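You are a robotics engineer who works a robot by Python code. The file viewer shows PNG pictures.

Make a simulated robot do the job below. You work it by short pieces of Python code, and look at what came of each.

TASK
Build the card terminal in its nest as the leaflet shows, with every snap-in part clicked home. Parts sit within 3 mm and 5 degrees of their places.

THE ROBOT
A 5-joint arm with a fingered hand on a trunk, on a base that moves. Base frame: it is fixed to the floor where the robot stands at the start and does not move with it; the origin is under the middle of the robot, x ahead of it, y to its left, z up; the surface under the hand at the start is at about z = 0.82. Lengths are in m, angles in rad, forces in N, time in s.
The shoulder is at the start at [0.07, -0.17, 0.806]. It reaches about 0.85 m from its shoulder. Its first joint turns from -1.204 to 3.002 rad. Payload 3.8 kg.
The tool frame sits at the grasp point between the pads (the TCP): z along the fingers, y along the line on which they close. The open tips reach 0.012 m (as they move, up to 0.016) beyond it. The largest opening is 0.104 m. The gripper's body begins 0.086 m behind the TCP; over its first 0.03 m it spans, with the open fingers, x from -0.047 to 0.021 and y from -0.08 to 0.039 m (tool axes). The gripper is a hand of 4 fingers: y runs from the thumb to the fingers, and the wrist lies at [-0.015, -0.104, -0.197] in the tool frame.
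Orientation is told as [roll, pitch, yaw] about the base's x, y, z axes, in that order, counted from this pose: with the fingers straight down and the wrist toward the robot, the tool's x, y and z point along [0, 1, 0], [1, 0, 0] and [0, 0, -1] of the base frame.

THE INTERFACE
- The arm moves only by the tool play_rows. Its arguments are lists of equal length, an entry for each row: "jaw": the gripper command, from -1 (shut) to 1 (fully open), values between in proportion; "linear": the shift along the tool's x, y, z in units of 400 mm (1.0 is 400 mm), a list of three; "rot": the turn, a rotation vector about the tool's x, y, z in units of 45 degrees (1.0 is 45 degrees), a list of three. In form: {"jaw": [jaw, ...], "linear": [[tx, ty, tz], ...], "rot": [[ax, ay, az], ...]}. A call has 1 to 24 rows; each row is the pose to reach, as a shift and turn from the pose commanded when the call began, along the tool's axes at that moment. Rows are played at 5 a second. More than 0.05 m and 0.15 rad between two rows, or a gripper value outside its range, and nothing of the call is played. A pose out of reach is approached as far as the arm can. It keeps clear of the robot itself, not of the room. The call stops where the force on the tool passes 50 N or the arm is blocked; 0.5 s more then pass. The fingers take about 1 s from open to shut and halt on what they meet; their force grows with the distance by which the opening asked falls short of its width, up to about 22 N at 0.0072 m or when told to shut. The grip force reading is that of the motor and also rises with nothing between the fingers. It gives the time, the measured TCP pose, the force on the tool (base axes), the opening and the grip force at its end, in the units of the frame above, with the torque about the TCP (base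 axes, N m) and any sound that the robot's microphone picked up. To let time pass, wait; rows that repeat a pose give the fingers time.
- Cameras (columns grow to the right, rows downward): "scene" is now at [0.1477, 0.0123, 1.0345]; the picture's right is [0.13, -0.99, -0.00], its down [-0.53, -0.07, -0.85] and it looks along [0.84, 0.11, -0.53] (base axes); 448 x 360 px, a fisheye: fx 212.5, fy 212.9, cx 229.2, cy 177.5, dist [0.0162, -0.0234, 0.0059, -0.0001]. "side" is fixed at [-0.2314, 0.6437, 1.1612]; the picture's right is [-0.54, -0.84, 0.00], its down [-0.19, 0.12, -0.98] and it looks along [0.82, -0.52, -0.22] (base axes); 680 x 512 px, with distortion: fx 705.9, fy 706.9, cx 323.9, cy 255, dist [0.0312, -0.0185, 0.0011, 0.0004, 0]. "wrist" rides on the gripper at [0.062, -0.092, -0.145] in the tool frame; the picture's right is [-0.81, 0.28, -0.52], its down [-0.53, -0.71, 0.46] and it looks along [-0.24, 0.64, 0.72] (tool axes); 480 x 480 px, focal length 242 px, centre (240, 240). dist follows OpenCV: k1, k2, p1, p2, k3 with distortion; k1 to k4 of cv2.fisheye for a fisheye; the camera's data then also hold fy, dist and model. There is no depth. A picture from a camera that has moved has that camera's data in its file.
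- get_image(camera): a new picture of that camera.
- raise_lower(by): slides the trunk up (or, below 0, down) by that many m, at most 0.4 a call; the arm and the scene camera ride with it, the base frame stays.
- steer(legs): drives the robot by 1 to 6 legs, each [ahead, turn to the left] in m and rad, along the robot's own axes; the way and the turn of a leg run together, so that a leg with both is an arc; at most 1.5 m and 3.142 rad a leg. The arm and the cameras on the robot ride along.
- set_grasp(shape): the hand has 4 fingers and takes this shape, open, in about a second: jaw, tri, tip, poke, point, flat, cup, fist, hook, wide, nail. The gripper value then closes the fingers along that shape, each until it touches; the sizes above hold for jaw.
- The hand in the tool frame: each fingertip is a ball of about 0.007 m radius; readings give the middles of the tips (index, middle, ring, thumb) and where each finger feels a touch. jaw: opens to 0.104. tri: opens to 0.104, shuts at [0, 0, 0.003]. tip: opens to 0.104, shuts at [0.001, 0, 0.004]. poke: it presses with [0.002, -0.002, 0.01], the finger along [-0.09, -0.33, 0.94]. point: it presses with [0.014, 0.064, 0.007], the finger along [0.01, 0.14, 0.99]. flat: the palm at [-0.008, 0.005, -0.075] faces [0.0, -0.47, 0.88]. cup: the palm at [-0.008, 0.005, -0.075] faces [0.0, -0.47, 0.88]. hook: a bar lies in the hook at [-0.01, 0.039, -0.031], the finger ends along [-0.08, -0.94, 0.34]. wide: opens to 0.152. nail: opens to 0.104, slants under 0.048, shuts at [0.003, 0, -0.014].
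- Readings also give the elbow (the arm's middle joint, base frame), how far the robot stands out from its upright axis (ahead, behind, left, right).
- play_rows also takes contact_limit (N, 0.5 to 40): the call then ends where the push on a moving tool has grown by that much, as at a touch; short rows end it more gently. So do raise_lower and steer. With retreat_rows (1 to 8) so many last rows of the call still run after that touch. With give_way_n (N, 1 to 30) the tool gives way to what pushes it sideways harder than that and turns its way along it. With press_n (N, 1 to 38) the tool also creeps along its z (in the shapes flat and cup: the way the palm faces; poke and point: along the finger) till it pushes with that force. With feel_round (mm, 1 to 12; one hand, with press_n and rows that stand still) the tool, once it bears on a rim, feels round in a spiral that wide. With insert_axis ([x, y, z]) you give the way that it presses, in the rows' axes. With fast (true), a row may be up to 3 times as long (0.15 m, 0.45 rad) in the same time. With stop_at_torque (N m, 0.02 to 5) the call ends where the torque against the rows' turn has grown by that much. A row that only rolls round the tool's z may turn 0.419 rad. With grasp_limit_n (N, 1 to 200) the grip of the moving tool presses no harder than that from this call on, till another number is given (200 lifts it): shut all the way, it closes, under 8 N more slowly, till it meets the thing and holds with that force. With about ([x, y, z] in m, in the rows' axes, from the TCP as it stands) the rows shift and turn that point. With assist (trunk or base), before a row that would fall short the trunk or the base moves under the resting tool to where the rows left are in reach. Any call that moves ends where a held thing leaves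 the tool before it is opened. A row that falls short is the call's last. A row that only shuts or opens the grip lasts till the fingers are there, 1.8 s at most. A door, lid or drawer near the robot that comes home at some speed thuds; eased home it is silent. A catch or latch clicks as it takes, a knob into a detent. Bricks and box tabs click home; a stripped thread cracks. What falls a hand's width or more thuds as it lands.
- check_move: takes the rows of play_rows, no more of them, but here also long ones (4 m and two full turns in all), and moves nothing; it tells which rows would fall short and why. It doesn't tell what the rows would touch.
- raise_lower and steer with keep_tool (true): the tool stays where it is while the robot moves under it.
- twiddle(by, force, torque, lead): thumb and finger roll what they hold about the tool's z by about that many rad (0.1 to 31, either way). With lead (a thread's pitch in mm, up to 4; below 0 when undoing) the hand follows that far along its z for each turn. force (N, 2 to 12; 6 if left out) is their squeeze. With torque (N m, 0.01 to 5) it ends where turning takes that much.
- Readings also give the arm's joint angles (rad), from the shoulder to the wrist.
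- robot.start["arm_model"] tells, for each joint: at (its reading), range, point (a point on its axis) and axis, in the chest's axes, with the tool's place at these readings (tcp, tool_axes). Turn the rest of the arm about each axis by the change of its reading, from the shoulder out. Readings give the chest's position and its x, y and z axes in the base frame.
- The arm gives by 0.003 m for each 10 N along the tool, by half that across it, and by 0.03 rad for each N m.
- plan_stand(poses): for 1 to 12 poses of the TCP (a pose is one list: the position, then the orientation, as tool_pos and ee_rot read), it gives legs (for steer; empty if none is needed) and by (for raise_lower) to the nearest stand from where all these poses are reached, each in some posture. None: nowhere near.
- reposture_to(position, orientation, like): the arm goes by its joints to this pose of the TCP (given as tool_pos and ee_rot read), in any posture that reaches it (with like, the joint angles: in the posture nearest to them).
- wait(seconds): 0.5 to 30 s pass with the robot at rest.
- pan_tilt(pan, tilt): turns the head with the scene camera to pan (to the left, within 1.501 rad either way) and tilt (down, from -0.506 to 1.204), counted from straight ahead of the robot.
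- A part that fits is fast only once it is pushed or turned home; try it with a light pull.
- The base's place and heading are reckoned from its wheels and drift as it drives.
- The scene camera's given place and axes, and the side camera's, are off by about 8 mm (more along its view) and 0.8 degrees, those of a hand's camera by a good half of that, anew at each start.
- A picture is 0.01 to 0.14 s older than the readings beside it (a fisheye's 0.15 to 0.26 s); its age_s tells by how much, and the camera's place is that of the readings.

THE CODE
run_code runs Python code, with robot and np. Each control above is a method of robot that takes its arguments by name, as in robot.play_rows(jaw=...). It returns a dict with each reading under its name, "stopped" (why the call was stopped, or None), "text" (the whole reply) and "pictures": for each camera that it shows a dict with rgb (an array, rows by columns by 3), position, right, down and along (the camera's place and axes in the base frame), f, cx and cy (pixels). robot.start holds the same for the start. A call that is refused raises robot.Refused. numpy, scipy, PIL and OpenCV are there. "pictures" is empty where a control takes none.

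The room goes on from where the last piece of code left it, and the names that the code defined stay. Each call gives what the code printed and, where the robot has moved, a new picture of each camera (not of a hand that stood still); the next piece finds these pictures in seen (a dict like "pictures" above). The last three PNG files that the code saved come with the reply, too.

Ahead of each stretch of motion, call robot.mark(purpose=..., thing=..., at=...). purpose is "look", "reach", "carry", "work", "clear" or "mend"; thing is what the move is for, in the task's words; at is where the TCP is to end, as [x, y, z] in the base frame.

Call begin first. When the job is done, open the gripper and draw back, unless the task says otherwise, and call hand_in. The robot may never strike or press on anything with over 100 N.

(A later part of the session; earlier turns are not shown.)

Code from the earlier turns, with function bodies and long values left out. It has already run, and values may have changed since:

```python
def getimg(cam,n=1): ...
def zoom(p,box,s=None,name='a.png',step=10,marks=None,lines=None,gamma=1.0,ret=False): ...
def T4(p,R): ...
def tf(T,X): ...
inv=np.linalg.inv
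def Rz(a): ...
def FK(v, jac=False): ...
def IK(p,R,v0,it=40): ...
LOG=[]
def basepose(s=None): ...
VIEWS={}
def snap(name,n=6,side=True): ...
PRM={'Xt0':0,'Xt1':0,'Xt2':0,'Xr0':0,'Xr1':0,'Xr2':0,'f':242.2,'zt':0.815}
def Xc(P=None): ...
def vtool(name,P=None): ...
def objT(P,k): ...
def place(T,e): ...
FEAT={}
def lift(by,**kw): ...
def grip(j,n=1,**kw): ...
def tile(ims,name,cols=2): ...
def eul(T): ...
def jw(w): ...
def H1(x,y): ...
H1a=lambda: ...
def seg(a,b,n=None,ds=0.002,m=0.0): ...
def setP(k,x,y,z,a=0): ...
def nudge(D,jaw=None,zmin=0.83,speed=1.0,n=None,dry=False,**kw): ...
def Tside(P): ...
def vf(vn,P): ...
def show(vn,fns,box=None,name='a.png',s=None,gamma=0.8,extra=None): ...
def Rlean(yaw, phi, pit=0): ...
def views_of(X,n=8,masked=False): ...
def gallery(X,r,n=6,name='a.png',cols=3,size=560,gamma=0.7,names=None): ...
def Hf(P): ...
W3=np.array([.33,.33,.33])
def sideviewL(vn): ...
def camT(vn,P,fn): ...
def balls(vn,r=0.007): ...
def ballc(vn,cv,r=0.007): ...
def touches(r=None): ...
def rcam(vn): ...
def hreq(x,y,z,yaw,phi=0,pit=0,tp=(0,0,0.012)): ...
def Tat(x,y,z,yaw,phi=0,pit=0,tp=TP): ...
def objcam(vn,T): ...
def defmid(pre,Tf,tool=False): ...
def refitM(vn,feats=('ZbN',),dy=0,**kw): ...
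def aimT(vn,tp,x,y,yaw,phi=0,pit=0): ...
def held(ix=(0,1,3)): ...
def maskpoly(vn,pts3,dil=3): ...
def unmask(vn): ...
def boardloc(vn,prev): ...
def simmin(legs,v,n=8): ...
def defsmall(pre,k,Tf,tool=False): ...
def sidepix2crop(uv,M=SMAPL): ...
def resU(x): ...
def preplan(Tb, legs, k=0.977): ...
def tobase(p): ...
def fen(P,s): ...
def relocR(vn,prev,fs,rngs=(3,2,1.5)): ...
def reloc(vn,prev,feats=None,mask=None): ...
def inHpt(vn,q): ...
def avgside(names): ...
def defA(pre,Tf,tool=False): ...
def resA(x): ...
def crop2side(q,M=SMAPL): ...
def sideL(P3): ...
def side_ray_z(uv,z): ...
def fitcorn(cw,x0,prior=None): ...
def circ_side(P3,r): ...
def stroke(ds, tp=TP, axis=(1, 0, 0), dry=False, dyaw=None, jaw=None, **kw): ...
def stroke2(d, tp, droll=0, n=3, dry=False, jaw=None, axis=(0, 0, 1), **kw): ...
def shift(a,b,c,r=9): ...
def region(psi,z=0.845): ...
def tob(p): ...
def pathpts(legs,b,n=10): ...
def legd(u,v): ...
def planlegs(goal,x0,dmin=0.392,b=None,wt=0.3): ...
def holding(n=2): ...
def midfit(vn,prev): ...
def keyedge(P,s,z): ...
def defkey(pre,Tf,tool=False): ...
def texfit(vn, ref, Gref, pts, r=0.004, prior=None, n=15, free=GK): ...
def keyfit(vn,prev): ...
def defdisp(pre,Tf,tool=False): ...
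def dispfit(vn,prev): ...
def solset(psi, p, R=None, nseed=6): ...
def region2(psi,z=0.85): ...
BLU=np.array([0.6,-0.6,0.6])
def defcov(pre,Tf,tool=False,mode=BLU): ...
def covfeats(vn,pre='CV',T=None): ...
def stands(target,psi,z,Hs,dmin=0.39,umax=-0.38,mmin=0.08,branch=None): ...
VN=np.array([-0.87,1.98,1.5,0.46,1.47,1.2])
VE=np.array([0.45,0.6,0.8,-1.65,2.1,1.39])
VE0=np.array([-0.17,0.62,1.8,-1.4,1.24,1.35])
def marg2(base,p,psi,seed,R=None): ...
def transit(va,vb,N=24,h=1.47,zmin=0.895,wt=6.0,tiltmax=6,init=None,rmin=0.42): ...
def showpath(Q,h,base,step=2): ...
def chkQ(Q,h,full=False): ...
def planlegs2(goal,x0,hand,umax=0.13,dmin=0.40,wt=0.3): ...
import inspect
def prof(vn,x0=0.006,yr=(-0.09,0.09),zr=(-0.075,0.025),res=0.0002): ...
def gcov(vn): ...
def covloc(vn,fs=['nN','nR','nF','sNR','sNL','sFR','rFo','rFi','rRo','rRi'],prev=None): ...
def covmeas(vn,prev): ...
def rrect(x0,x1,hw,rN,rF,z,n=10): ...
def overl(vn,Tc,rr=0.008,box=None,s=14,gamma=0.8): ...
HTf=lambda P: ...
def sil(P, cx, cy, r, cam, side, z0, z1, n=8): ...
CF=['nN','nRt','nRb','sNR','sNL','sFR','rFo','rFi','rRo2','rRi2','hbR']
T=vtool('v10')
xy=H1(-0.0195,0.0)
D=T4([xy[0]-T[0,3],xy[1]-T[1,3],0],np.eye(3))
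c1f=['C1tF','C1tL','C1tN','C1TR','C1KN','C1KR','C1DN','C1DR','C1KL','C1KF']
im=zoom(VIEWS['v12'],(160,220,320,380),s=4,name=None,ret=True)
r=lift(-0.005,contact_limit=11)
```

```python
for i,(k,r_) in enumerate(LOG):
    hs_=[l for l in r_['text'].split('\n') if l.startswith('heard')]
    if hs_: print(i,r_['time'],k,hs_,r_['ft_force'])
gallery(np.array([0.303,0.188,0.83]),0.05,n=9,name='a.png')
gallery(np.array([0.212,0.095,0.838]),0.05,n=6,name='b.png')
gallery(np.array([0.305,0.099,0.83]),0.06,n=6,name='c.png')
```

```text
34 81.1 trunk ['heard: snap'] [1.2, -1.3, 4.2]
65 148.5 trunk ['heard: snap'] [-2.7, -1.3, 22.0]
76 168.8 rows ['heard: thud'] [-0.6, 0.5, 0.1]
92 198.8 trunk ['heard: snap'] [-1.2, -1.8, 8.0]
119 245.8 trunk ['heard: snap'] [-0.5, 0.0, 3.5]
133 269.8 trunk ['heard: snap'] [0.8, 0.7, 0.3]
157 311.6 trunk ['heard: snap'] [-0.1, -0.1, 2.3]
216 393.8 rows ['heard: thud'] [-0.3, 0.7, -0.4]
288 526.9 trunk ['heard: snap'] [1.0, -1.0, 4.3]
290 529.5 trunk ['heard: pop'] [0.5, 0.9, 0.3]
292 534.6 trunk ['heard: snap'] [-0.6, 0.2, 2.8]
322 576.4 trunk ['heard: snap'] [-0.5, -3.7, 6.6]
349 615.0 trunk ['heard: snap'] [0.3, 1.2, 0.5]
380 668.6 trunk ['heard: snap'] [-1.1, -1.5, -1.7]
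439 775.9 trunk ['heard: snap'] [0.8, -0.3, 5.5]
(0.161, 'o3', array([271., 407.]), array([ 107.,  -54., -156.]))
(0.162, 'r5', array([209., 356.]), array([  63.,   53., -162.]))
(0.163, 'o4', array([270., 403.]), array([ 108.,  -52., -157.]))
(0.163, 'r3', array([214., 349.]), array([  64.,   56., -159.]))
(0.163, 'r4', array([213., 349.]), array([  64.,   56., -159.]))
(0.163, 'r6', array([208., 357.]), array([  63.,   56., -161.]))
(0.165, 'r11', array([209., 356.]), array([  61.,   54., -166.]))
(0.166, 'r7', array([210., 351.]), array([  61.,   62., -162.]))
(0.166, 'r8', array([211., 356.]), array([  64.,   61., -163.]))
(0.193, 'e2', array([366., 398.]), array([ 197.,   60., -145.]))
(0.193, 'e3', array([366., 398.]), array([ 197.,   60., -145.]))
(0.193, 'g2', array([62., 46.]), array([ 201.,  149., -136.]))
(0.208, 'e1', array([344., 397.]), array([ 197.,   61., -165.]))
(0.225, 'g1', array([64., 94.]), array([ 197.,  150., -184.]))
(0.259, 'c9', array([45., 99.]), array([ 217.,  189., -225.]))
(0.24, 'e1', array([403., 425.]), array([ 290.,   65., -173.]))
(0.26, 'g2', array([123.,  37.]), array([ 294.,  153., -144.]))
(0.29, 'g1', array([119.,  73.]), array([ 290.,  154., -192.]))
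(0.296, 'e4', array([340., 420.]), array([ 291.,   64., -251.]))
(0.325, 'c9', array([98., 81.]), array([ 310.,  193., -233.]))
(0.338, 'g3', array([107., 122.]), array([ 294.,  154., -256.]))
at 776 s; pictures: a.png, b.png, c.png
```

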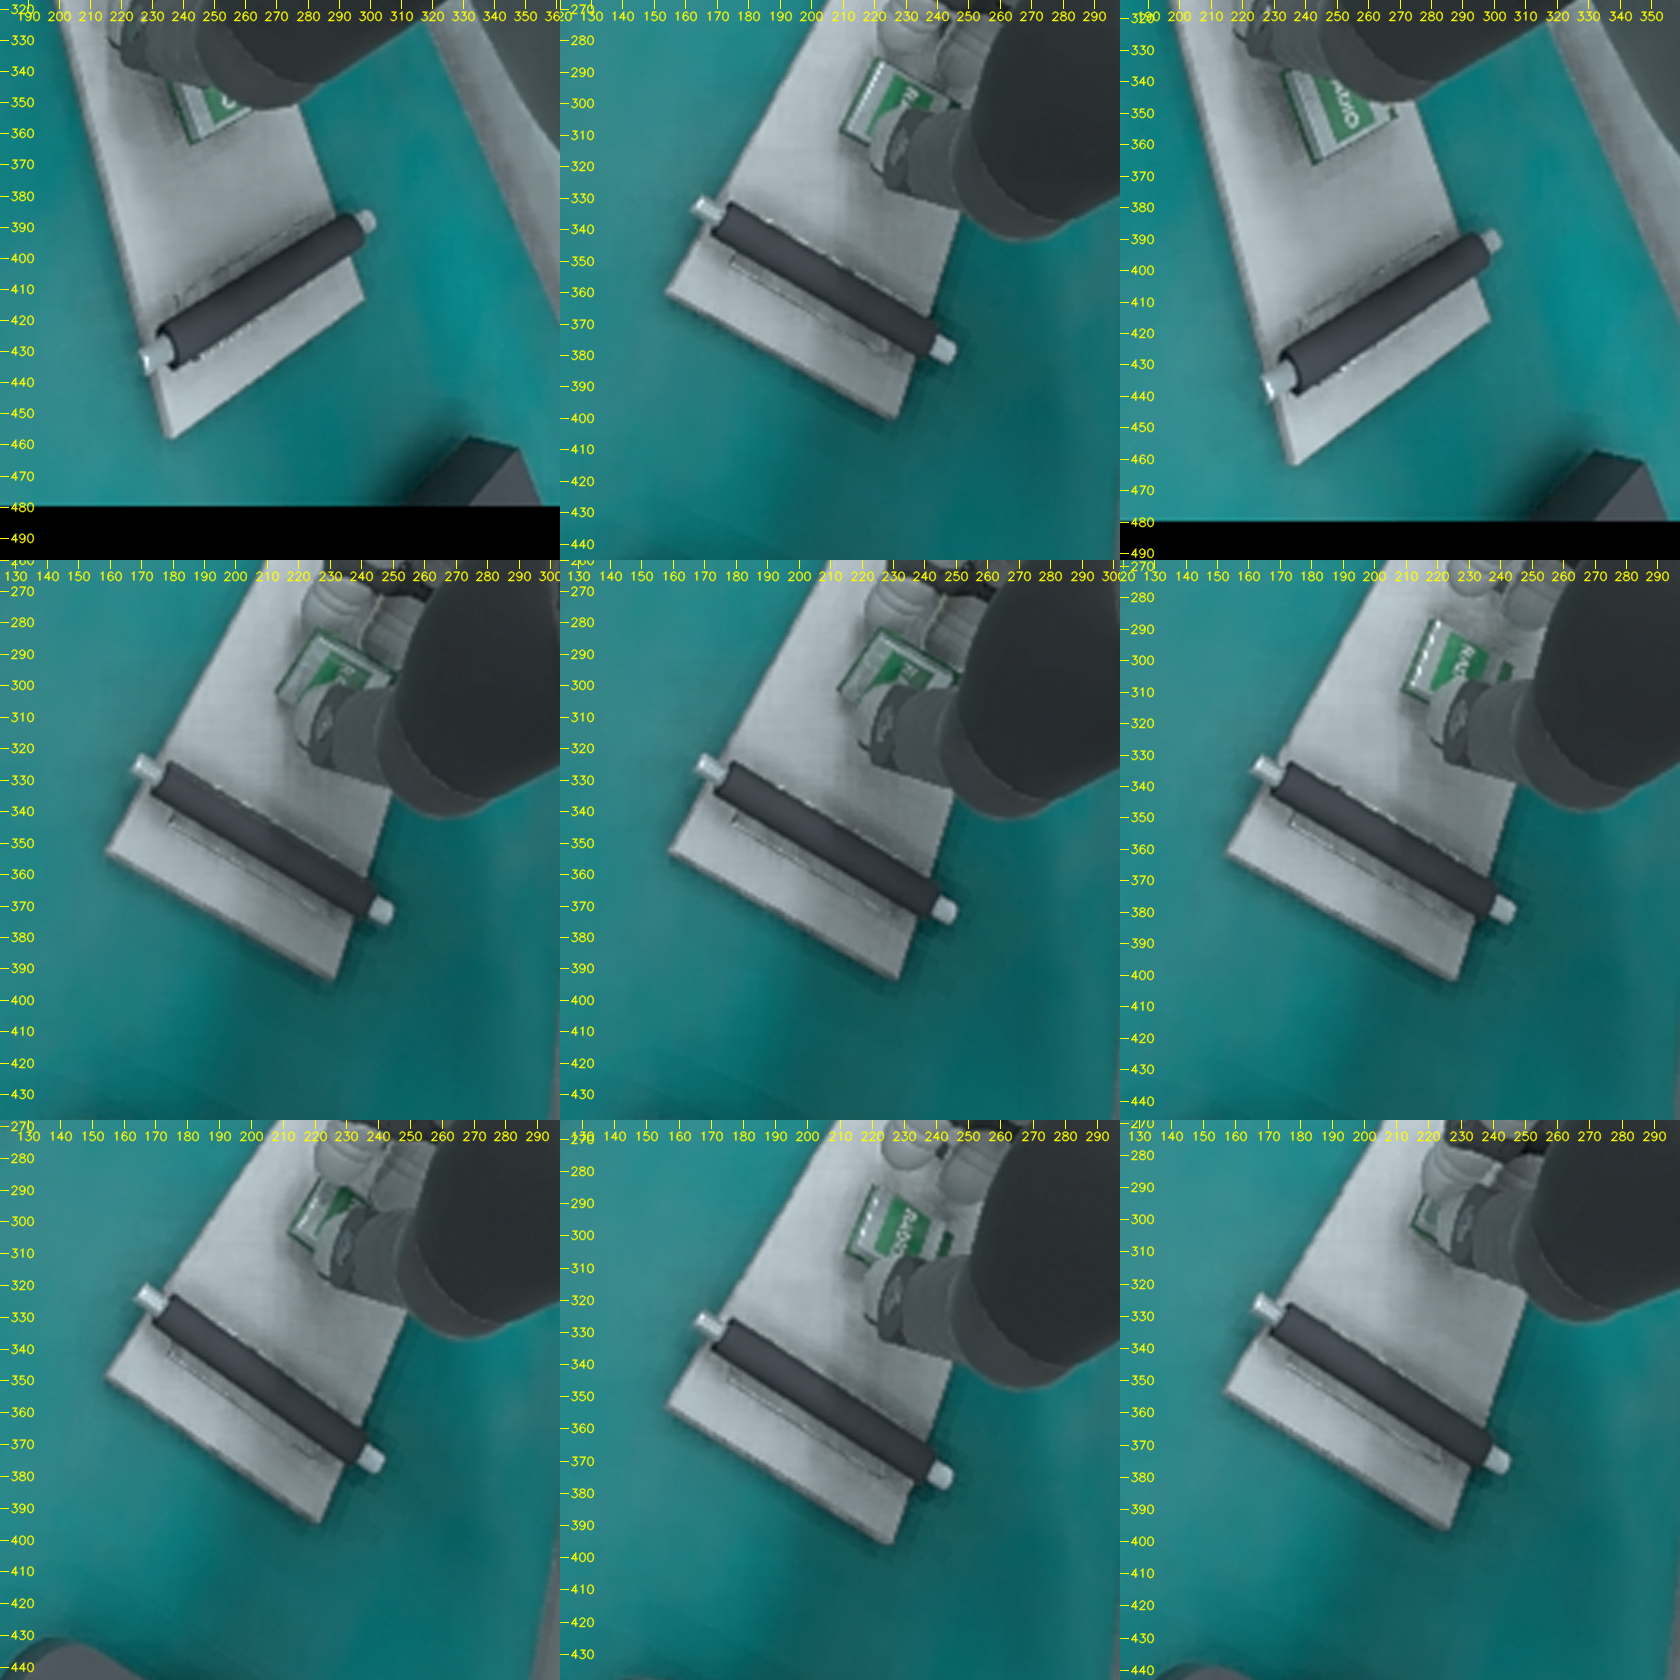

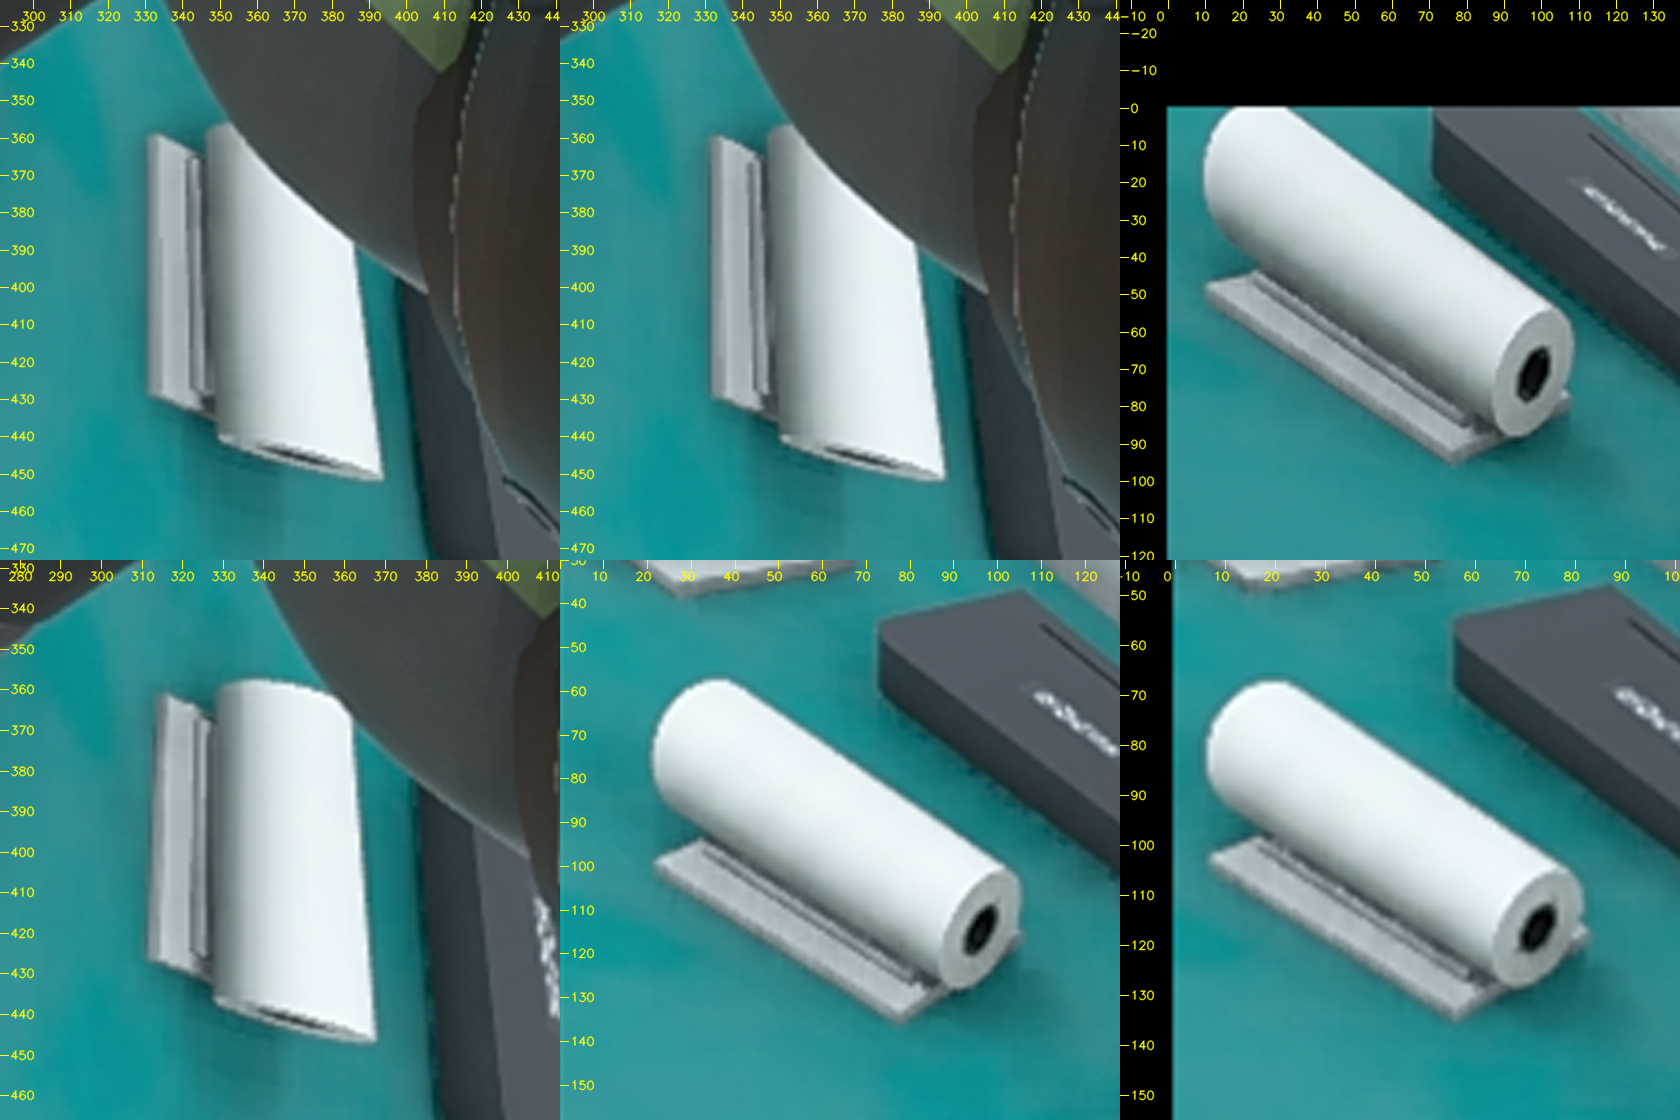

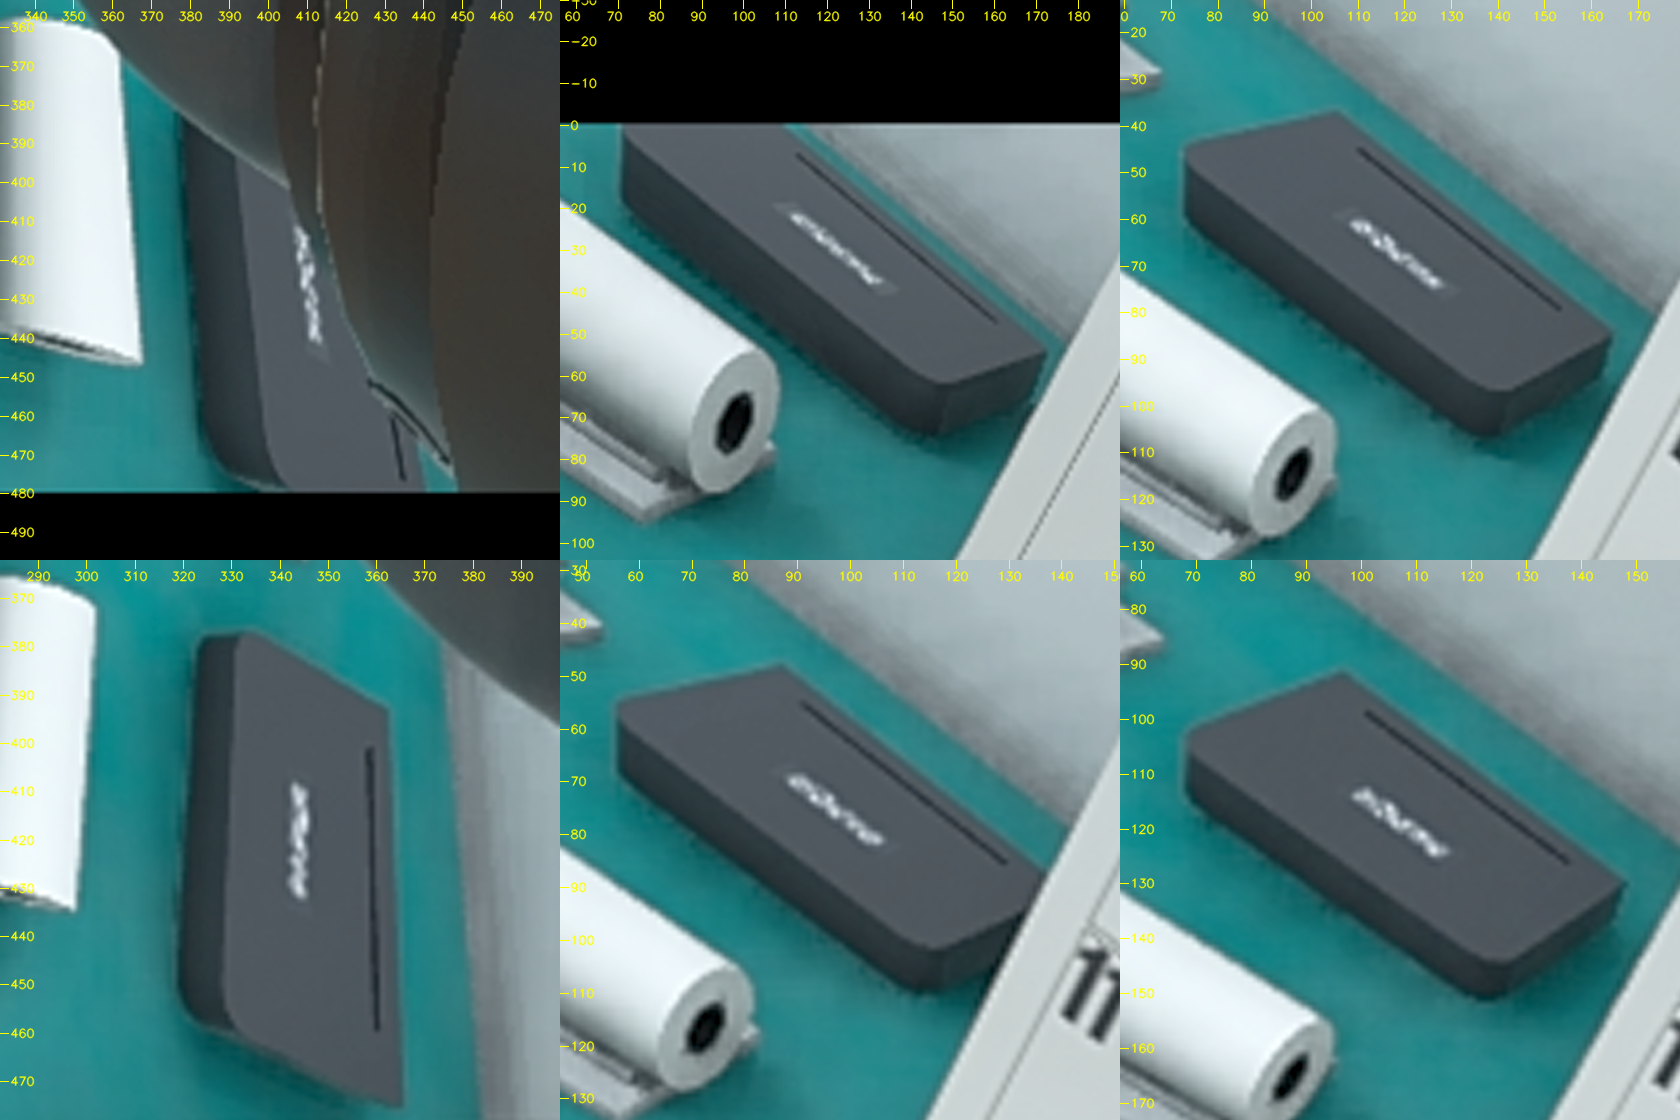

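```python
b=basepose(); base=(b[0],b[1],np.degrees(b[2])); d60=np.array([np.cos(b[2]),np.sin(b[2])]); n60=np.array([-d60[1],d60[0]]); f0=b[:2]@d60; lat0=b[:2]@n60; print(base,f0,lat0)
jobs={'roll pick':((0.212,0.095,0.855),90,[VN]),'roll place':((0.076,0,0.868),90,[VN]),'rlr pick0':((0.303,0.188,0.833),0,[VN,VE0,np.array([-0.6,1.0,1.5,-0.7,1.4,1.3])]),'rlr pick90':((0.303,0.188,0.833),90,[VN]),'rlr place':((0.049,0,0.868),90,[VN]),'lid pick':((0.305,0.099,0.84),90,[VN]),'lid place':((0.068,0,0.875),-90,[VE])}
print('f     '+' | '.join(jobs))
for f in np.arange(-0.52,0.06,0.03):
    p_=f*d60+lat0*n60; bb=(p_[0],p_[1],base[2]); row=[]
    for k,(p,psi,seeds) in jobs.items():
        m=max([marg2(bb,p,psi,s)[0] for s in seeds]); row.append('%8.2f'%m)
    print('%.2f'%f,' | '.join(row),(p_*1000).round(), np.round(legd(p_[0],p_[1]),3) if True else '')
```

```text
(np.float64(-0.6378674144317987), np.float64(-0.19734504581247714), np.float64(60.723832611546854)) -0.4840684173693123 0.45988876133931134
f     roll pick | roll place | rlr pick0 | rlr pick90 | rlr place | lid pick | lid place
-0.52    -1.00 |    -1.00 |    -1.00 |    -1.00 |     0.34 |    -1.00 |    -1.00 [-655. -229.] 0.598
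-0.49    -1.00 |     0.39 |    -1.00 |    -1.00 |     0.47 |    -1.00 |    -1.00 [-641. -203.] 0.591
-0.46    -1.00 |     0.46 |    -1.00 |    -1.00 |     0.50 |    -1.00 |    -1.00 [-626. -176.] 0.586
-0.43    -1.00 |     0.48 |    -1.00 |    -1.00 |     0.51 |    -1.00 |    -1.00 [-611. -150.] 0.583
-0.40    -1.00 |     0.50 |    -1.00 |    -1.00 |     0.51 |    -1.00 |    -1.00 [-597. -124.] 0.581
-0.37    -1.00 |     0.50 |    -1.00 |    -1.00 |     0.51 |    -1.00 |     0.11 [-582.  -98.] 0.581
-0.34    -1.00 |     0.49 |    -1.00 |    -1.00 |     0.46 |    -1.00 |     0.10 [-567.  -72.] 0.582
-0.31    -0.40 |     0.44 |    -1.00 |    -1.00 |     0.42 |    -1.00 |    -0.12 [-553.  -46.] 0.585
-0.28     0.31 |     0.40 |    -1.00 |    -1.00 |     0.37 |    -1.00 |    -0.29 [-538.  -19.] 0.589
-0.25     0.39 |     0.36 |    -1.00 |    -1.00 |     0.33 |    -1.00 |    -0.42 [-523.    7.] 0.573
-0.22     0.43 |     0.31 |    -1.00 |    -1.00 |     0.29 |    -1.00 |    -0.52 [-509.   33.] 0.545
-0.19     0.45 |     0.27 |    -1.00 |    -1.00 |     0.25 |    -1.00 |    -0.60 [-494.   59.] 0.518
-0.16     0.46 |     0.24 |    -1.00 |    -1.00 |     0.21 |    -1.00 |    -0.66 [-479.   85.] 0.49
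-0.13     0.42 |     0.20 |    -1.00 |     0.12 |     0.17 |     0.04 |    -0.70 [-465.  111.] 0.464
-0.10     0.38 |     0.16 |    -1.00 |     0.31 |     0.13 |     0.22 |    -0.71 [-450.  138.] 0.437
-0.07     0.35 |     0.13 |    -1.00 |     0.37 |     0.09 |     0.29 |    -0.69 [-435.  164.] 0.411
-0.04     0.31 |     0.09 |    -1.00 |     0.41 |     0.05 |     0.33 |    -0.73 [-421.  190.] 0.385
-0.01     0.28 |     0.05 |    -1.00 |     0.43 |     0.02 |     0.35 |    -1.00 [-406.  216.] 0.361
0.02     0.24 |     0.02 |    -1.00 |     0.41 |    -0.02 |     0.35 |    -1.00 [-391.  242.] 0.337
0.05     0.21 |    -0.01 |    -0.19 |     0.37 |    -0.05 |     0.32 |    -1.00 [-377.  269.] 0.314
at 776 s; pictures: none, as the robot has not moved
```

```python
import time
t0=time.time()
VM=np.array([-0.7,1.1,1.3,-0.3,1.6,1.35])
res_=[]
for H in [10,20,30,40,50,60]:
    for x in [-0.56,-0.52,-0.48,-0.44]:
        for y in np.arange(-0.1,0.7,0.05):
            if legd(x,y)<0.385: continue
            m=max(marg2((x,y,H),(0.303,0.188,0.833),0,s)[0] for s in [VM,VN,VE0])
            if m>0.0:
                ms=[marg2((x,y,H),p,psi,VN)[0] for p,psi in [((0.049,0,0.868),90),((0.212,0.095,0.855),90),((0.076,0,0.868),90),((0.305,0.099,0.84),90)]]
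                res_.append((H,x,round(y,2),round(m,2),np.round(ms,2)))
for r_ in res_: print(r_)
print(time.time()-t0)
```

```text
(20, -0.48, np.float64(0.5), np.float64(0.01), array([-1, -1, -1, -1]))
(20, -0.48, np.float64(0.55), np.float64(0.07), array([-1, -1, -1, -1]))
(20, -0.44, np.float64(0.6), np.float64(0.17), array([-1, -1, -1, -1]))
(30, -0.48, np.float64(0.55), np.float64(0.05), array([-1, -1, -1, -1]))
(30, -0.44, np.float64(0.6), np.float64(0.16), array([-1, -1, -1, -1]))
(40, -0.48, np.float64(0.5), np.float64(0.02), array([-1, -1, -1, -1]))
(40, -0.48, np.float64(0.55), np.float64(0.07), array([-1, -1, -1, -1]))
(40, -0.44, np.float64(0.1), np.float64(0.04), array([ 0.26,  0.42,  0.31, -1.  ]))
(40, -0.44, np.float64(0.6), np.float64(0.19), array([-1, -1, -1, -1]))
(50, -0.48, np.float64(0.45), np.float64(0.0), array([-1, -1, -1, -1]))
(50, -0.48, np.float64(0.5), np.float64(0.08), array([-1, -1, -1, -1]))
(50, -0.48, np.float64(0.55), np.float64(0.12), array([-1, -1, -1, -1]))
(50, -0.44, np.float64(0.05), np.float64(0.09), array([ 0.24,  0.51,  0.28, -0.26]))
(50, -0.44, np.float64(0.6), np.float64(0.26), array([-1, -1, -1, -1]))
(60, -0.48, np.float64(-0.05), np.float64(0.21), array([ 0.37,  0.48,  0.39, -1.  ]))
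(60, -0.48, np.float64(0.45), np.float64(0.1), array([-1, -1, -1, -1]))
(60, -0.48, np.float64(0.5), np.float64(0.17), array([-1, -1, -1, -1]))
(60, -0.48, np.float64(0.55), np.float64(0.03), array([-1, -1, -1, -1]))
(60, -0.44, np.float64(-0.05), np.float64(0.22), array([0.33, 0.51, 0.35, 0.28]))
(60, -0.44, np.float64(0.0), np.float64(0.07), array([0.26, 0.51, 0.28, 0.34]))
16.815221309661865
at 776 s; pictures: none, as the robot has not moved
```

```python
def marg3(base,p,psi,seeds,phi=0):
    best=(-1,None)
    for s in seeds:
        pr=Rz(np.radians(-base[2]))@np.array([p[0]-base[0],p[1]-base[1],p[2]])
        v=IK(pr,Rlean(psi-base[2],phi),s,25)
        if v is None: continue
        c=np.abs(inv(FK(v,True)[2])[:5,:2]).max()
        m=min((v[0]+1.19)*2,2.56-v[1],v[1]+0.1,2.51-v[2],v[2]-0.25,2.0-abs(v[3]),3-abs(v[4]),(1.485-0.03-v[5])*5,(11-c)*0.07)
        if m>best[0]: best=(m,v)
    return best
for bb in [(-0.48,-0.05,60),(-0.44,-0.05,60),(-0.44,0.05,50)]:
    print(bb,marg3(bb,(0.303,0.188,0.833),0,[VM,VN,VE0]))
for H in [50,60,70,80]:
    print('H',H)
    for x in [-0.56,-0.52,-0.48,-0.45]:
        row=''
        for y in np.arange(-0.25,0.11,0.05):
            bb=(x,y,H)
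            m=[marg3(bb,(0.303,0.188,0.833),0,[VM,VE0])[0],marg3(bb,(0.049,0,0.868),90,[VN])[0],marg3(bb,(0.212,0.095,0.855),90,[VN])[0],marg3(bb,(0.305,0.099,0.84),90,[VN])[0],marg3(bb,(0.068,0,0.875),-90,[VE])[0]]
            row+=' %5.2f:'%y+''.join('.' if a<0.03 else str(min(9,int(a*20))) for a in m)
        print(x,row)
```

```text
(-0.48, -0.05, 60) (np.float64(0.21186595333159727), array([ 0.7024,  0.5752,  0.7689, -1.0592,  0.7613,  1.2585]))
(-0.44, -0.05, 60) (np.float64(0.21513962022077224), array([ 0.5387,  0.5555,  1.0072, -1.1592,  0.8511,  1.2764]))
(-0.44, 0.05, 50) (np.float64(0.08675049220804873), array([ 0.4811,  0.4794,  0.9809, -1.0075,  0.7468,  1.3254]))
H 50
-0.56  -0.25:..... -0.20:.3... -0.15:.7... -0.10:.9... -0.05:.9... -0.00:.9...  0.05:.7..2  0.10:.6...
-0.52  -0.25:..... -0.20:.4... -0.15:.7... -0.10:.9... -0.05:.9... -0.00:.8...  0.05:266..  0.10:.57..
-0.48  -0.25:..... -0.20:.4... -0.15:.8... -0.10:.9... -0.05:.9... -0.00:.78..  0.05:.59..  0.10:.49..
-0.45  -0.25:..... -0.20:.4... -0.15:.8... -0.10:.9... -0.05:.96.. -0.00:.69..  0.05:159..  0.10:.39..
H 60
-0.56  -0.25:.7... -0.20:.9... -0.15:.9... -0.10:.9..1 -0.05:.8... -0.00:.7...  0.05:.6...  0.10:.5...
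-0.52  -0.25:.7... -0.20:.9... -0.15:.9... -0.10:.93.1 -0.05:.87.. -0.00:.68..  0.05:.57..  0.10:.47..
-0.48  -0.25:.7... -0.20:.9... -0.15:.95.. -0.10:.89.. -0.05:479.. -0.00:.59..  0.05:.49..  0.10:.39..
-0.45  -0.25:.7... -0.20:.9... -0.15:.97.. -0.10:.89.. -0.05:4690. -0.00:0595.  0.05:.495.  0.10:.385.
H 70
-0.56  -0.25:.9... -0.20:.9..4 -0.15:.9... -0.10:.8... -0.05:.72.. -0.00:.73..  0.05:.62..  0.10:.5...
-0.52  -0.25:.9... -0.20:.90.1 -0.15:.96.. -0.10:187.. -0.05:.78.. -0.00:.68..  0.05:.57..  0.10:.57..
-0.48  -0.25:.94.. -0.20:.98.. -0.15:.89.. -0.10:379.. -0.05:.69.. -0.00:.49..  0.05:.38..  0.10:.38..
-0.45  -0.25:.97.. -0.20:.99.. -0.15:189.. -0.10:4794. -0.05:.596. -0.00:.396.  0.05:.286.  0.10:.175.
H 80
-0.56  -0.25:.9... -0.20:.9... -0.15:.9... -0.10:.71.. -0.05:.52.. -0.00:.41..  0.05:.5...  0.10:.5...
-0.52  -0.25:.91.. -0.20:.96.. -0.15:.77.. -0.10:.57.. -0.05:.38.. -0.00:.27..  0.05:.27..  0.10:.24..
-0.48  -0.25:.98.. -0.20:.88.. -0.15:.59.. -0.10:.39.. -0.05:.19.. -0.00:..9..  0.05:..9..  0.10:..8..
-0.45  -0.25:.99.. -0.20:589.. -0.15:.594. -0.10:.295. -0.05:.096. -0.00:..95.  0.05:..84.  0.10:..81.
at 776 s; pictures: none, as the robot has not moved
```

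```python
for phi in [-40,-30,-20,-10,0,10,20,30]:
    row=''
    for f in np.arange(-0.28,-0.03,0.03):
        p_=f*d60+lat0*n60; m,v=marg3((p_[0],p_[1],base[2]),(0.303,0.188,0.833),0,[VM,VE0,VN],phi); row+=' %5.2f'%m
    print(phi,row)
for phi in [-30,-20,-10,10,20]:
  for H in [50,60,70]:
    print('phi',phi,'H',H)
    for x in [-0.52,-0.48,-0.45]:
        row=''
        for y in np.arange(-0.15,0.16,0.05):
            m,v=marg3((x,y,H),(0.303,0.188,0.833),0,[VM,VE0],phi)
            row+=' %5.2f:'%y+('   .    ' if m<0.03 else '%d(%5.2f)'%(min(9,int(m*20)),v[0]))
        print(x,row)
```

```text
-40  -0.25 -0.13 -0.01  0.12  0.25  0.39  0.46  0.49  0.52
-30  -0.31 -0.21 -0.11 -0.00  0.11  0.24  0.37  0.44  0.45
-20  -0.41 -0.33 -0.25 -0.15 -0.05  0.06  0.19  0.32  0.43
-10  -0.60 -0.78 -0.80 -0.67 -0.53 -0.40 -0.26 -0.13  0.00
0   0.05 -0.16 -0.35 -0.54 -0.75 -0.95 -1.00 -1.00 -0.80
10  -1.00 -1.00  0.31  0.26  0.17  0.07 -0.06 -0.20 -0.39
20  -1.00 -1.00 -1.00 -1.00  0.38  0.37  0.34  0.31  0.28
30  -1.00 -1.00 -1.00 -1.00 -1.00 -1.00  0.42  0.43  0.41
phi -30 H 50
-0.52  -0.15:   .     -0.10:   .     -0.05:   .      0.00:   .      0.05:   .      0.10:   .      0.15:   .    
-0.48  -0.15:   .     -0.10:   .     -0.05:   .      0.00:   .      0.05:   .      0.10:   .      0.15:1(-0.86)
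-0.45  -0.15:   .     -0.10:   .     -0.05:   .      0.00:   .      0.05:   .      0.10:   .      0.15:3(-0.85)
phi -30 H 60
-0.52  -0.15:   .     -0.10:   .     -0.05:   .      0.00:   .      0.05:   .      0.10:1(-0.91)  0.15:3(-0.87)
-0.48  -0.15:   .     -0.10:   .     -0.05:   .      0.00:   .      0.05:   .      0.10:2(-0.88)  0.15:6(-0.83)
-0.45  -0.15:   .     -0.10:   .     -0.05:   .      0.00:   .      0.05:   .      0.10:4(-0.86)  0.15:7(-0.80)
phi -30 H 70
-0.52  -0.15:   .     -0.10:   .     -0.05:   .      0.00:   .      0.05:1(-0.92)  0.10:4(-0.86)  0.15:7(-0.80)
-0.48  -0.15:   .     -0.10:   .     -0.05:   .      0.00:   .      0.05:3(-0.87)  0.10:7(-0.80)  0.15:9(-0.73)
-0.45  -0.15:   .     -0.10:   .     -0.05:   .      0.00:1(-0.93)  0.05:5(-0.84)  0.10:8(-0.75)  0.15:9(-0.67)
phi -20 H 50
-0.52  -0.15:   .     -0.10:   .     -0.05:   .      0.00:   .      0.05:   .      0.10:   .      0.15:   .    
-0.48  -0.15:   .     -0.10:   .     -0.05:   .      0.00:   .      0.05:   .      0.10:   .      0.15:   .    
-0.45  -0.15:   .     -0.10:   .     -0.05:   .      0.00:   .      0.05:   .      0.10:   .      0.15:0(-1.06)
phi -20 H 60
-0.52  -0.15:   .     -0.10:   .     -0.05:   .      0.00:   .      0.05:   .      0.10:   .      0.15:1(-1.07)
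-0.48  -0.15:   .     -0.10:   .     -0.05:   .      0.00:   .      0.05:   .      0.10:   .      0.15:3(-1.04)
-0.45  -0.15:   .     -0.10:   .     -0.05:   .      0.00:   .      0.05:   .      0.10:   .      0.15:4(-1.02)
phi -20 H 70
-0.52  -0.15:   .     -0.10:   .     -0.05:   .      0.00:   .      0.05:   .      0.10:1(-1.09)  0.15:4(-1.02)
-0.48  -0.15:   .     -0.10:   .     -0.05:   .      0.00:   .      0.05:   .      0.10:3(-1.06)  0.15:6(-0.97)
-0.45  -0.15:   .     -0.10:   .     -0.05:   .      0.00:   .      0.05:   .      0.10:4(-1.02)  0.15:8(-0.93)
phi -10 H 50
-0.52  -0.15:   .     -0.10:   .     -0.05:0( 1.08)  0.00:   .      0.05:   .      0.10:   .      0.15:   .    
-0.48  -0.15:   .     -0.10:   .     -0.05:   .      0.00:   .      0.05:   .      0.10:   .      0.15:   .    
-0.45  -0.15:   .     -0.10:   .     -0.05:   .      0.00:   .      0.05:   .      0.10:   .      0.15:   .    
phi -10 H 60
-0.52  -0.15:   .     -0.10:   .     -0.05:   .      0.00:   .      0.05:   .      0.10:   .      0.15:   .    
-0.48  -0.15:   .     -0.10:   .     -0.05:   .      0.00:   .      0.05:   .      0.10:   .      0.15:   .    
-0.45  -0.15:   .     -0.10:   .     -0.05:   .      0.00:   .      0.05:   .      0.10:   .      0.15:   .    
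phi -10 H 70
-0.52  -0.15:   .     -0.10:   .     -0.05:   .      0.00:   .      0.05:   .      0.10:   .      0.15:   .    
-0.48  -0.15:   .     -0.10:   .     -0.05:   .      0.00:   .      0.05:   .      0.10:   .      0.15:   .    
-0.45  -0.15:   .     -0.10:   .     -0.05:   .      0.00:   .      0.05:   .      0.10:   .      0.15:   .    
phi 10 H 50
-0.52  -0.15:   .     -0.10:   .     -0.05:   .      0.00:   .      0.05:   .      0.10:   .      0.15:4( 0.72)
-0.48  -0.15:   .     -0.10:   .     -0.05:   .      0.00:   .      0.05:   .      0.10:5( 0.58)  0.15:3( 0.52)
-0.45  -0.15:   .     -0.10:   .     -0.05:   .      0.00:   .      0.05:   .      0.10:5( 0.47)  0.15:3( 0.38)
phi 10 H 60
-0.52  -0.15:   .     -0.10:   .     -0.05:   .      0.00:   .      0.05:6( 0.71)  0.10:0( 0.74)  0.15:   .    
-0.48  -0.15:   .     -0.10:   .     -0.05:   .      0.00:   .      0.05:5( 0.52)  0.10:2( 0.52)  0.15:   .    
-0.45  -0.15:   .     -0.10:   .     -0.05:   .      0.00:5( 0.54)  0.05:5( 0.40)  0.10:3( 0.36)  0.15:   .    
phi 10 H 70
-0.52  -0.15:   .     -0.10:   .     -0.05:   .      0.00:1( 0.77)  0.05:   .      0.10:   .      0.15:   .    
-0.48  -0.15:   .     -0.10:   .     -0.05:7( 0.61)  0.00:4( 0.57)  0.05:   .      0.10:   .      0.15:   .    
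-0.45  -0.15:   .     -0.10:   .     -0.05:6( 0.48)  0.00:5( 0.42)  0.05:1( 0.42)  0.10:   .      0.15:   .    
phi 20 H 50
-0.52  -0.15:   .     -0.10:   .     -0.05:   .      0.00:   .      0.05:   .      0.10:   .      0.15:   .    
-0.48  -0.15:   .     -0.10:   .     -0.05:   .      0.00:   .      0.05:   .      0.10:   .      0.15:   .    
-0.45  -0.15:   .     -0.10:   .     -0.05:   .      0.00:   .      0.05:   .      0.10:   .      0.15:2( 0.49)
phi 20 H 60
-0.52  -0.15:   .     -0.10:   .     -0.05:   .      0.00:   .      0.05:   .      0.10:1( 0.63)  0.15:7( 0.55)
-0.48  -0.15:   .     -0.10:   .     -0.05:   .      0.00:   .      0.05:   .      0.10:7( 0.44)  0.15:6( 0.36)
-0.45  -0.15:   .     -0.10:   .     -0.05:   .      0.00:   .      0.05:   .      0.10:7( 0.32)  0.15:6( 0.24)
phi 20 H 70
-0.52  -0.15:   .     -0.10:   .     -0.05:   .      0.00:   .      0.05:6( 0.60)  0.10:1( 0.59)  0.15:   .    
-0.48  -0.15:   .     -0.10:   .     -0.05:   .      0.00:5( 0.51)  0.05:7( 0.42)  0.10:5( 0.39)  0.15:   .    
-0.45  -0.15:   .     -0.10:   .     -0.05:   .      0.00:8( 0.40)  0.05:7( 0.30)  0.10:5( 0.25)  0.15:3( 0.24)
at 776 s; pictures: none, as the robot has not moved
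```

```python
print({k:round(PRM[k]*1000,2) for k in PRM if k.startswith('Y')})
for g in views_of(np.array([0.303,0.188,0.83]),60): print(g[:3],end='; ')
sd=getimg('side',8)
zoom(sd,(90,290,270,350),s=9,name='a.png',gamma=0.8)
zoom(VIEWS['v0'],(140,100,190,170),s=16,name='b.png',gamma=0.8)
```

```text
{'Yx': np.float64(303.99), 'Yy': np.float64(263.12), 'Yz': 822.4, 'Ya': np.float64(-35.93), 'Yp': 0, 'Yr': 0, 'YL': np.float64(55.74), 'YW': 182.0}
(0.161, 'o3', array([271., 407.])); (0.162, 'r5', array([209., 356.])); (0.163, 'o4', array([270., 403.])); (0.163, 'r3', array([214., 349.])); (0.163, 'r4', array([213., 349.])); (0.163, 'r6', array([208., 357.])); (0.165, 'r11', array([209., 356.])); (0.166, 'r7', array([210., 351.])); (0.166, 'r8', array([211., 356.])); (0.166, 'r9', array([210., 352.])); (0.167, 'o5', array([264., 404.])); (0.167, 'r10', array([208., 350.])); (0.17, 'o2', array([258., 409.])); (0.171, 'r2', array([207., 353.])); (0.172, 'r12', array([206., 355.])); (0.184, 'o1', array([245., 406.])); (0.2, 'r1', array([189., 356.])); (0.26, 'm1', array([303., 410.])); (0.266, 'u1', array([262., 202.])); (0.267, 'g1', array([42., 17.])); (0.267, 'u2', array([263., 202.])); (0.272, 'u3', array([259., 205.])); (0.282, 'u0', array([250., 214.])); (0.293, 'd4', array([272., 139.])); (0.301, 'd5', array([266., 145.])); (0.303, 'c9', array([30., 31.])); (0.303, 'd3', array([266., 147.])); (0.315, 'g3', array([42., 77.])); (0.316, 'i5', array([116.,  91.])); (0.318, 'i6', array([139.,  83.])); (0.322, 'i7', array([149.,  84.])); (0.325, 't1', array([269., 166.])); (0.325, 't2', array([271., 165.])); (0.325, 't3', array([271., 165.])); (0.326, 't4', array([270., 166.])); (0.327, 't5', array([269., 166.])); (0.327, 't6', array([270., 167.])); (0.327, 't7', array([270.,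 167.])); (0.339, 'e10', array([163.,  47.])); (0.343, 'e7', array([162.,  48.])); (0.343, 'e8', array([163.,  48.])); (0.344, 'e9', array([163.,  48.])); (0.349, 't0', array([256., 182.])); (0.35, 'i8', array([138., 112.])); (0.352, 'e6', array([157.,  57.])); (0.353, 'e4', array([338., 347.])); (0.353, 'g5', array([166.,  36.])); (0.353, 'g6', array([166.,  37.])); (0.36, 's13', array([285., 245.])); (0.36, 'u10', array([174.,  73.])); (0.361, 'u5', array([175.,  74.])); (0.362, 'u6', array([176.,  73.])); (0.363, 'g4', array([163.,  45.])); (0.363, 'u7', array([175.,  74.])); (0.363, 'u8', array([175.,  75.])); (0.363, 'u9', array([175.,  75.])); (0.364, 's20', array([190.,  53.])); (0.365, 's21', array([191.,  54.])); (0.366, 's18', array([191.,  55.])); (0.367, 'c12', array([239.,  34.]));
at 777 s; pictures: a.png, b.png
```

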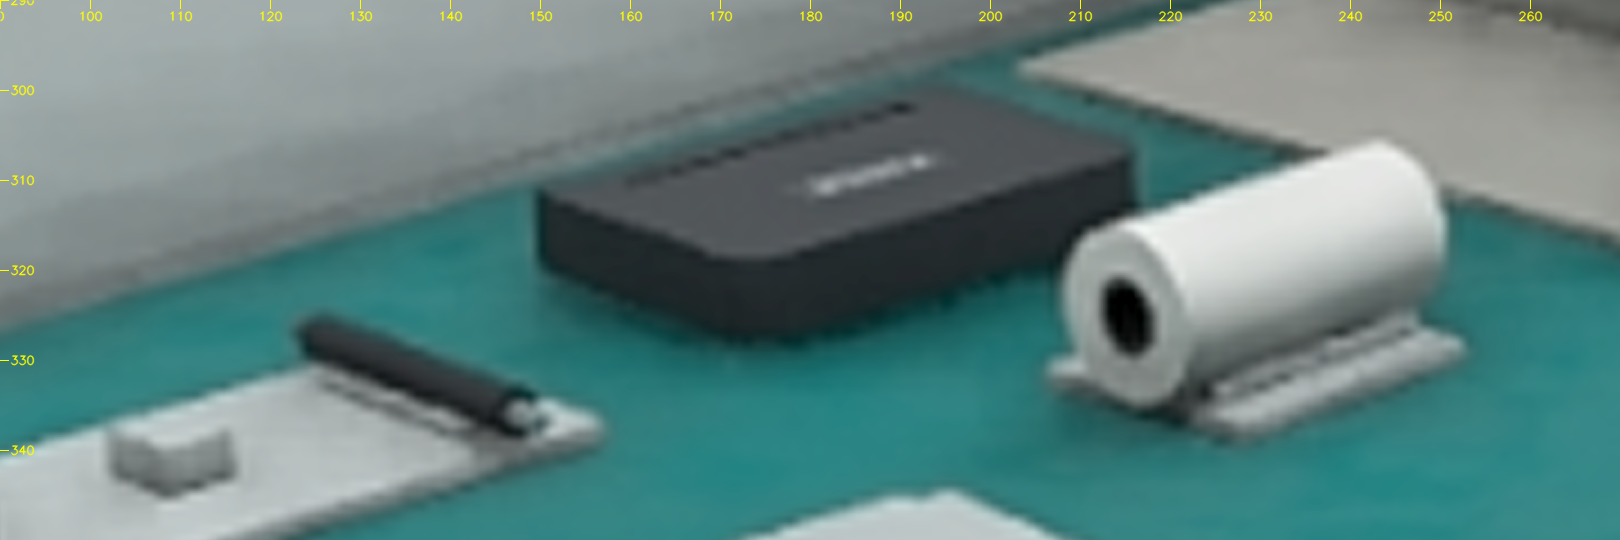

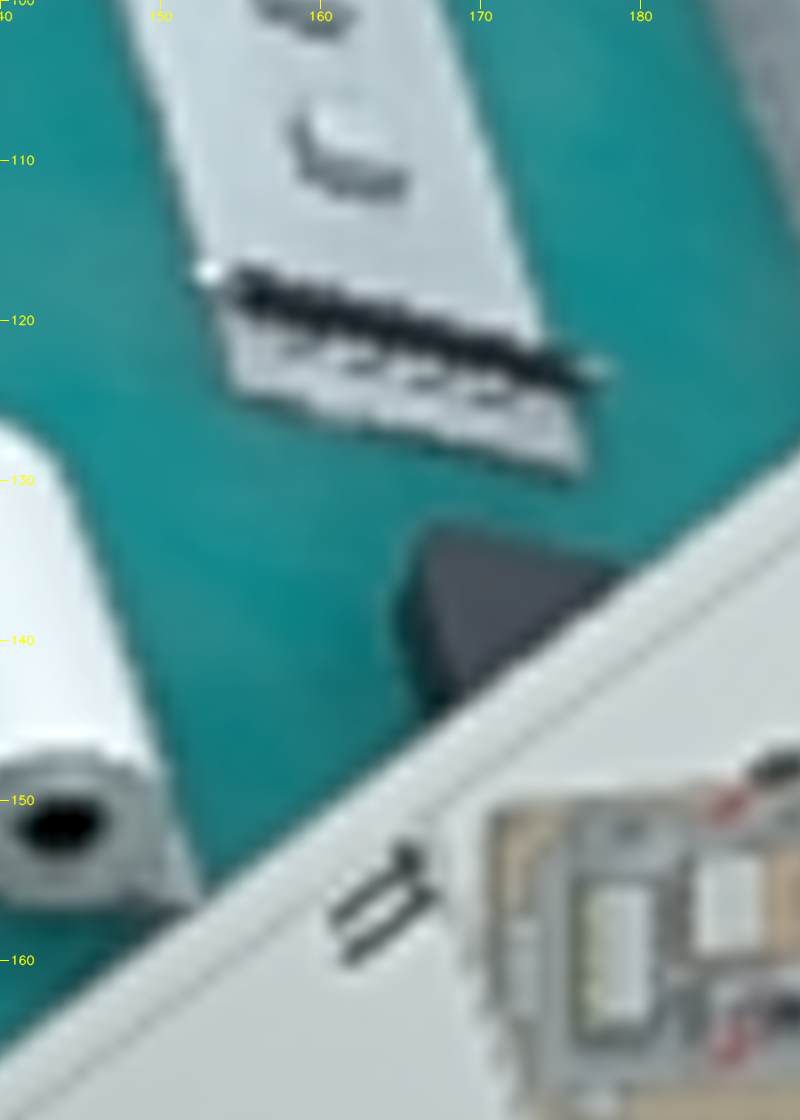

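```python
def campos(vn,P,tool=False):
    so=VIEWS[vn].get('side_of')
    if so: c=Tside(P)[:3,3]; return tf(inv(vtool(so,P)),c) if tool else c
    return Xc(P)[:3,3] if tool else (vtool(vn,P)@Xc(P))[:3,3]
def cylsil(T,cam,r,x0,x1,side,n=12):
    # silhouette line of a cylinder along local x; normal points outward
    c=tf(inv(T),cam); d=np.hypot(c[1],c[2]); a=np.arctan2(c[2],c[1])+side*np.arccos(r/d); y,z=r*np.cos(a),r*np.sin(a)
    e=seg((x1,y,z),(x0,y,z),n) if side<0 else seg((x0,y,z),(x1,y,z),n)
    return place(T,e)
def cylend(T,cam,r,x,part,n=9,span=65):
    # arc of an end circle; part=+1 the half toward the camera, -1 the half away from it
    c=tf(inv(T),cam); a0=np.arctan2(c[2],c[1])+(0 if part>0 else np.pi); a=a0+np.radians(np.linspace(-span,span,n))
    X=np.c_[np.full(n,x),r*np.cos(a),r*np.sin(a)]; Dv=np.c_[np.zeros(n),-np.sin(a),np.cos(a)]*np.sign(x)*part
    return place(T,(X,Dv))
def defcyl(pre,vn,Tf,rk,Lk,mode,tool=False,m=0.42,thr=8):
    ex=('tool',) if tool else (); cam=campos(vn,PRM,tool); out=[]
    for sd_,nm in [(1,'a'),(-1,'b')]:
        FEAT[pre+nm+vn]=((lambda P,sd_=sd_: cylsil(Tf(P),cam,P[rk],-m*P[Lk],m*P[Lk],sd_)),mode,thr)+ex; out.append(pre+nm+vn)
    c=tf(inv(Tf(PRM)),cam)
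    for sg,nm in [(1,'p'),(-1,'m')]:
        part=-1 if c[0]*sg>PRM[Lk]/2 else 1
        FEAT[pre+nm+vn]=((lambda P,sg=sg,part=part: cylend(Tf(P),cam,P[rk],sg*P[Lk]/2,part)),mode,thr)+ex; out.append(pre+nm+vn)
    return out
setP('RL',0.3035,0.188,0.832,-2); PRM.update(RLr_=0.004,RLL=0.057,RPr_=0.0025,RPL=0.069)
VIEWS['now']=dict(VIEWS['v13']); VIEWS['now']['side']=sd
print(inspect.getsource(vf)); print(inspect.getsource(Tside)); print([k for k in VIEWS if 'Rv' in VIEWS[k]])
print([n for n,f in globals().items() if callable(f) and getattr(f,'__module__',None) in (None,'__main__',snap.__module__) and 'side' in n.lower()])
ims=[]
for vn in ['r12','r1','u1','t1']:
    fs=defcyl('rl',vn,lambda P: objT(P,'RL'),'RLr_','RLL',-np.array(W3)); ims.append(show(vn,fs,name=None,s=5 if vn[0]=='r' else 9))
tile(ims,'a.png')
```

```text
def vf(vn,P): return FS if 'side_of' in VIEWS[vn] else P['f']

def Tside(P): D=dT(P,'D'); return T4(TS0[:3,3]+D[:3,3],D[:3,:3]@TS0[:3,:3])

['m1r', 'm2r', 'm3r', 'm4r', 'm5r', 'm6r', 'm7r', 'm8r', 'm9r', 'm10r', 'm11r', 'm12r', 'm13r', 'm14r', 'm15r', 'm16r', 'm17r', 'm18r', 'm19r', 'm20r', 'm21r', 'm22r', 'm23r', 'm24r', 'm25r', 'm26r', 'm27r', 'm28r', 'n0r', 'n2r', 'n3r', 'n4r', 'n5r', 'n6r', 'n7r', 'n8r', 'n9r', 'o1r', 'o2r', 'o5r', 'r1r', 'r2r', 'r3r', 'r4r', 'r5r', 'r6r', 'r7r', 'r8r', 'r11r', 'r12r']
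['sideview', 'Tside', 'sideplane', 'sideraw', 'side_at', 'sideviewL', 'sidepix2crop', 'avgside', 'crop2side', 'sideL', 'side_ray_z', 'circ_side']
at 777 s; pictures: a.png
```

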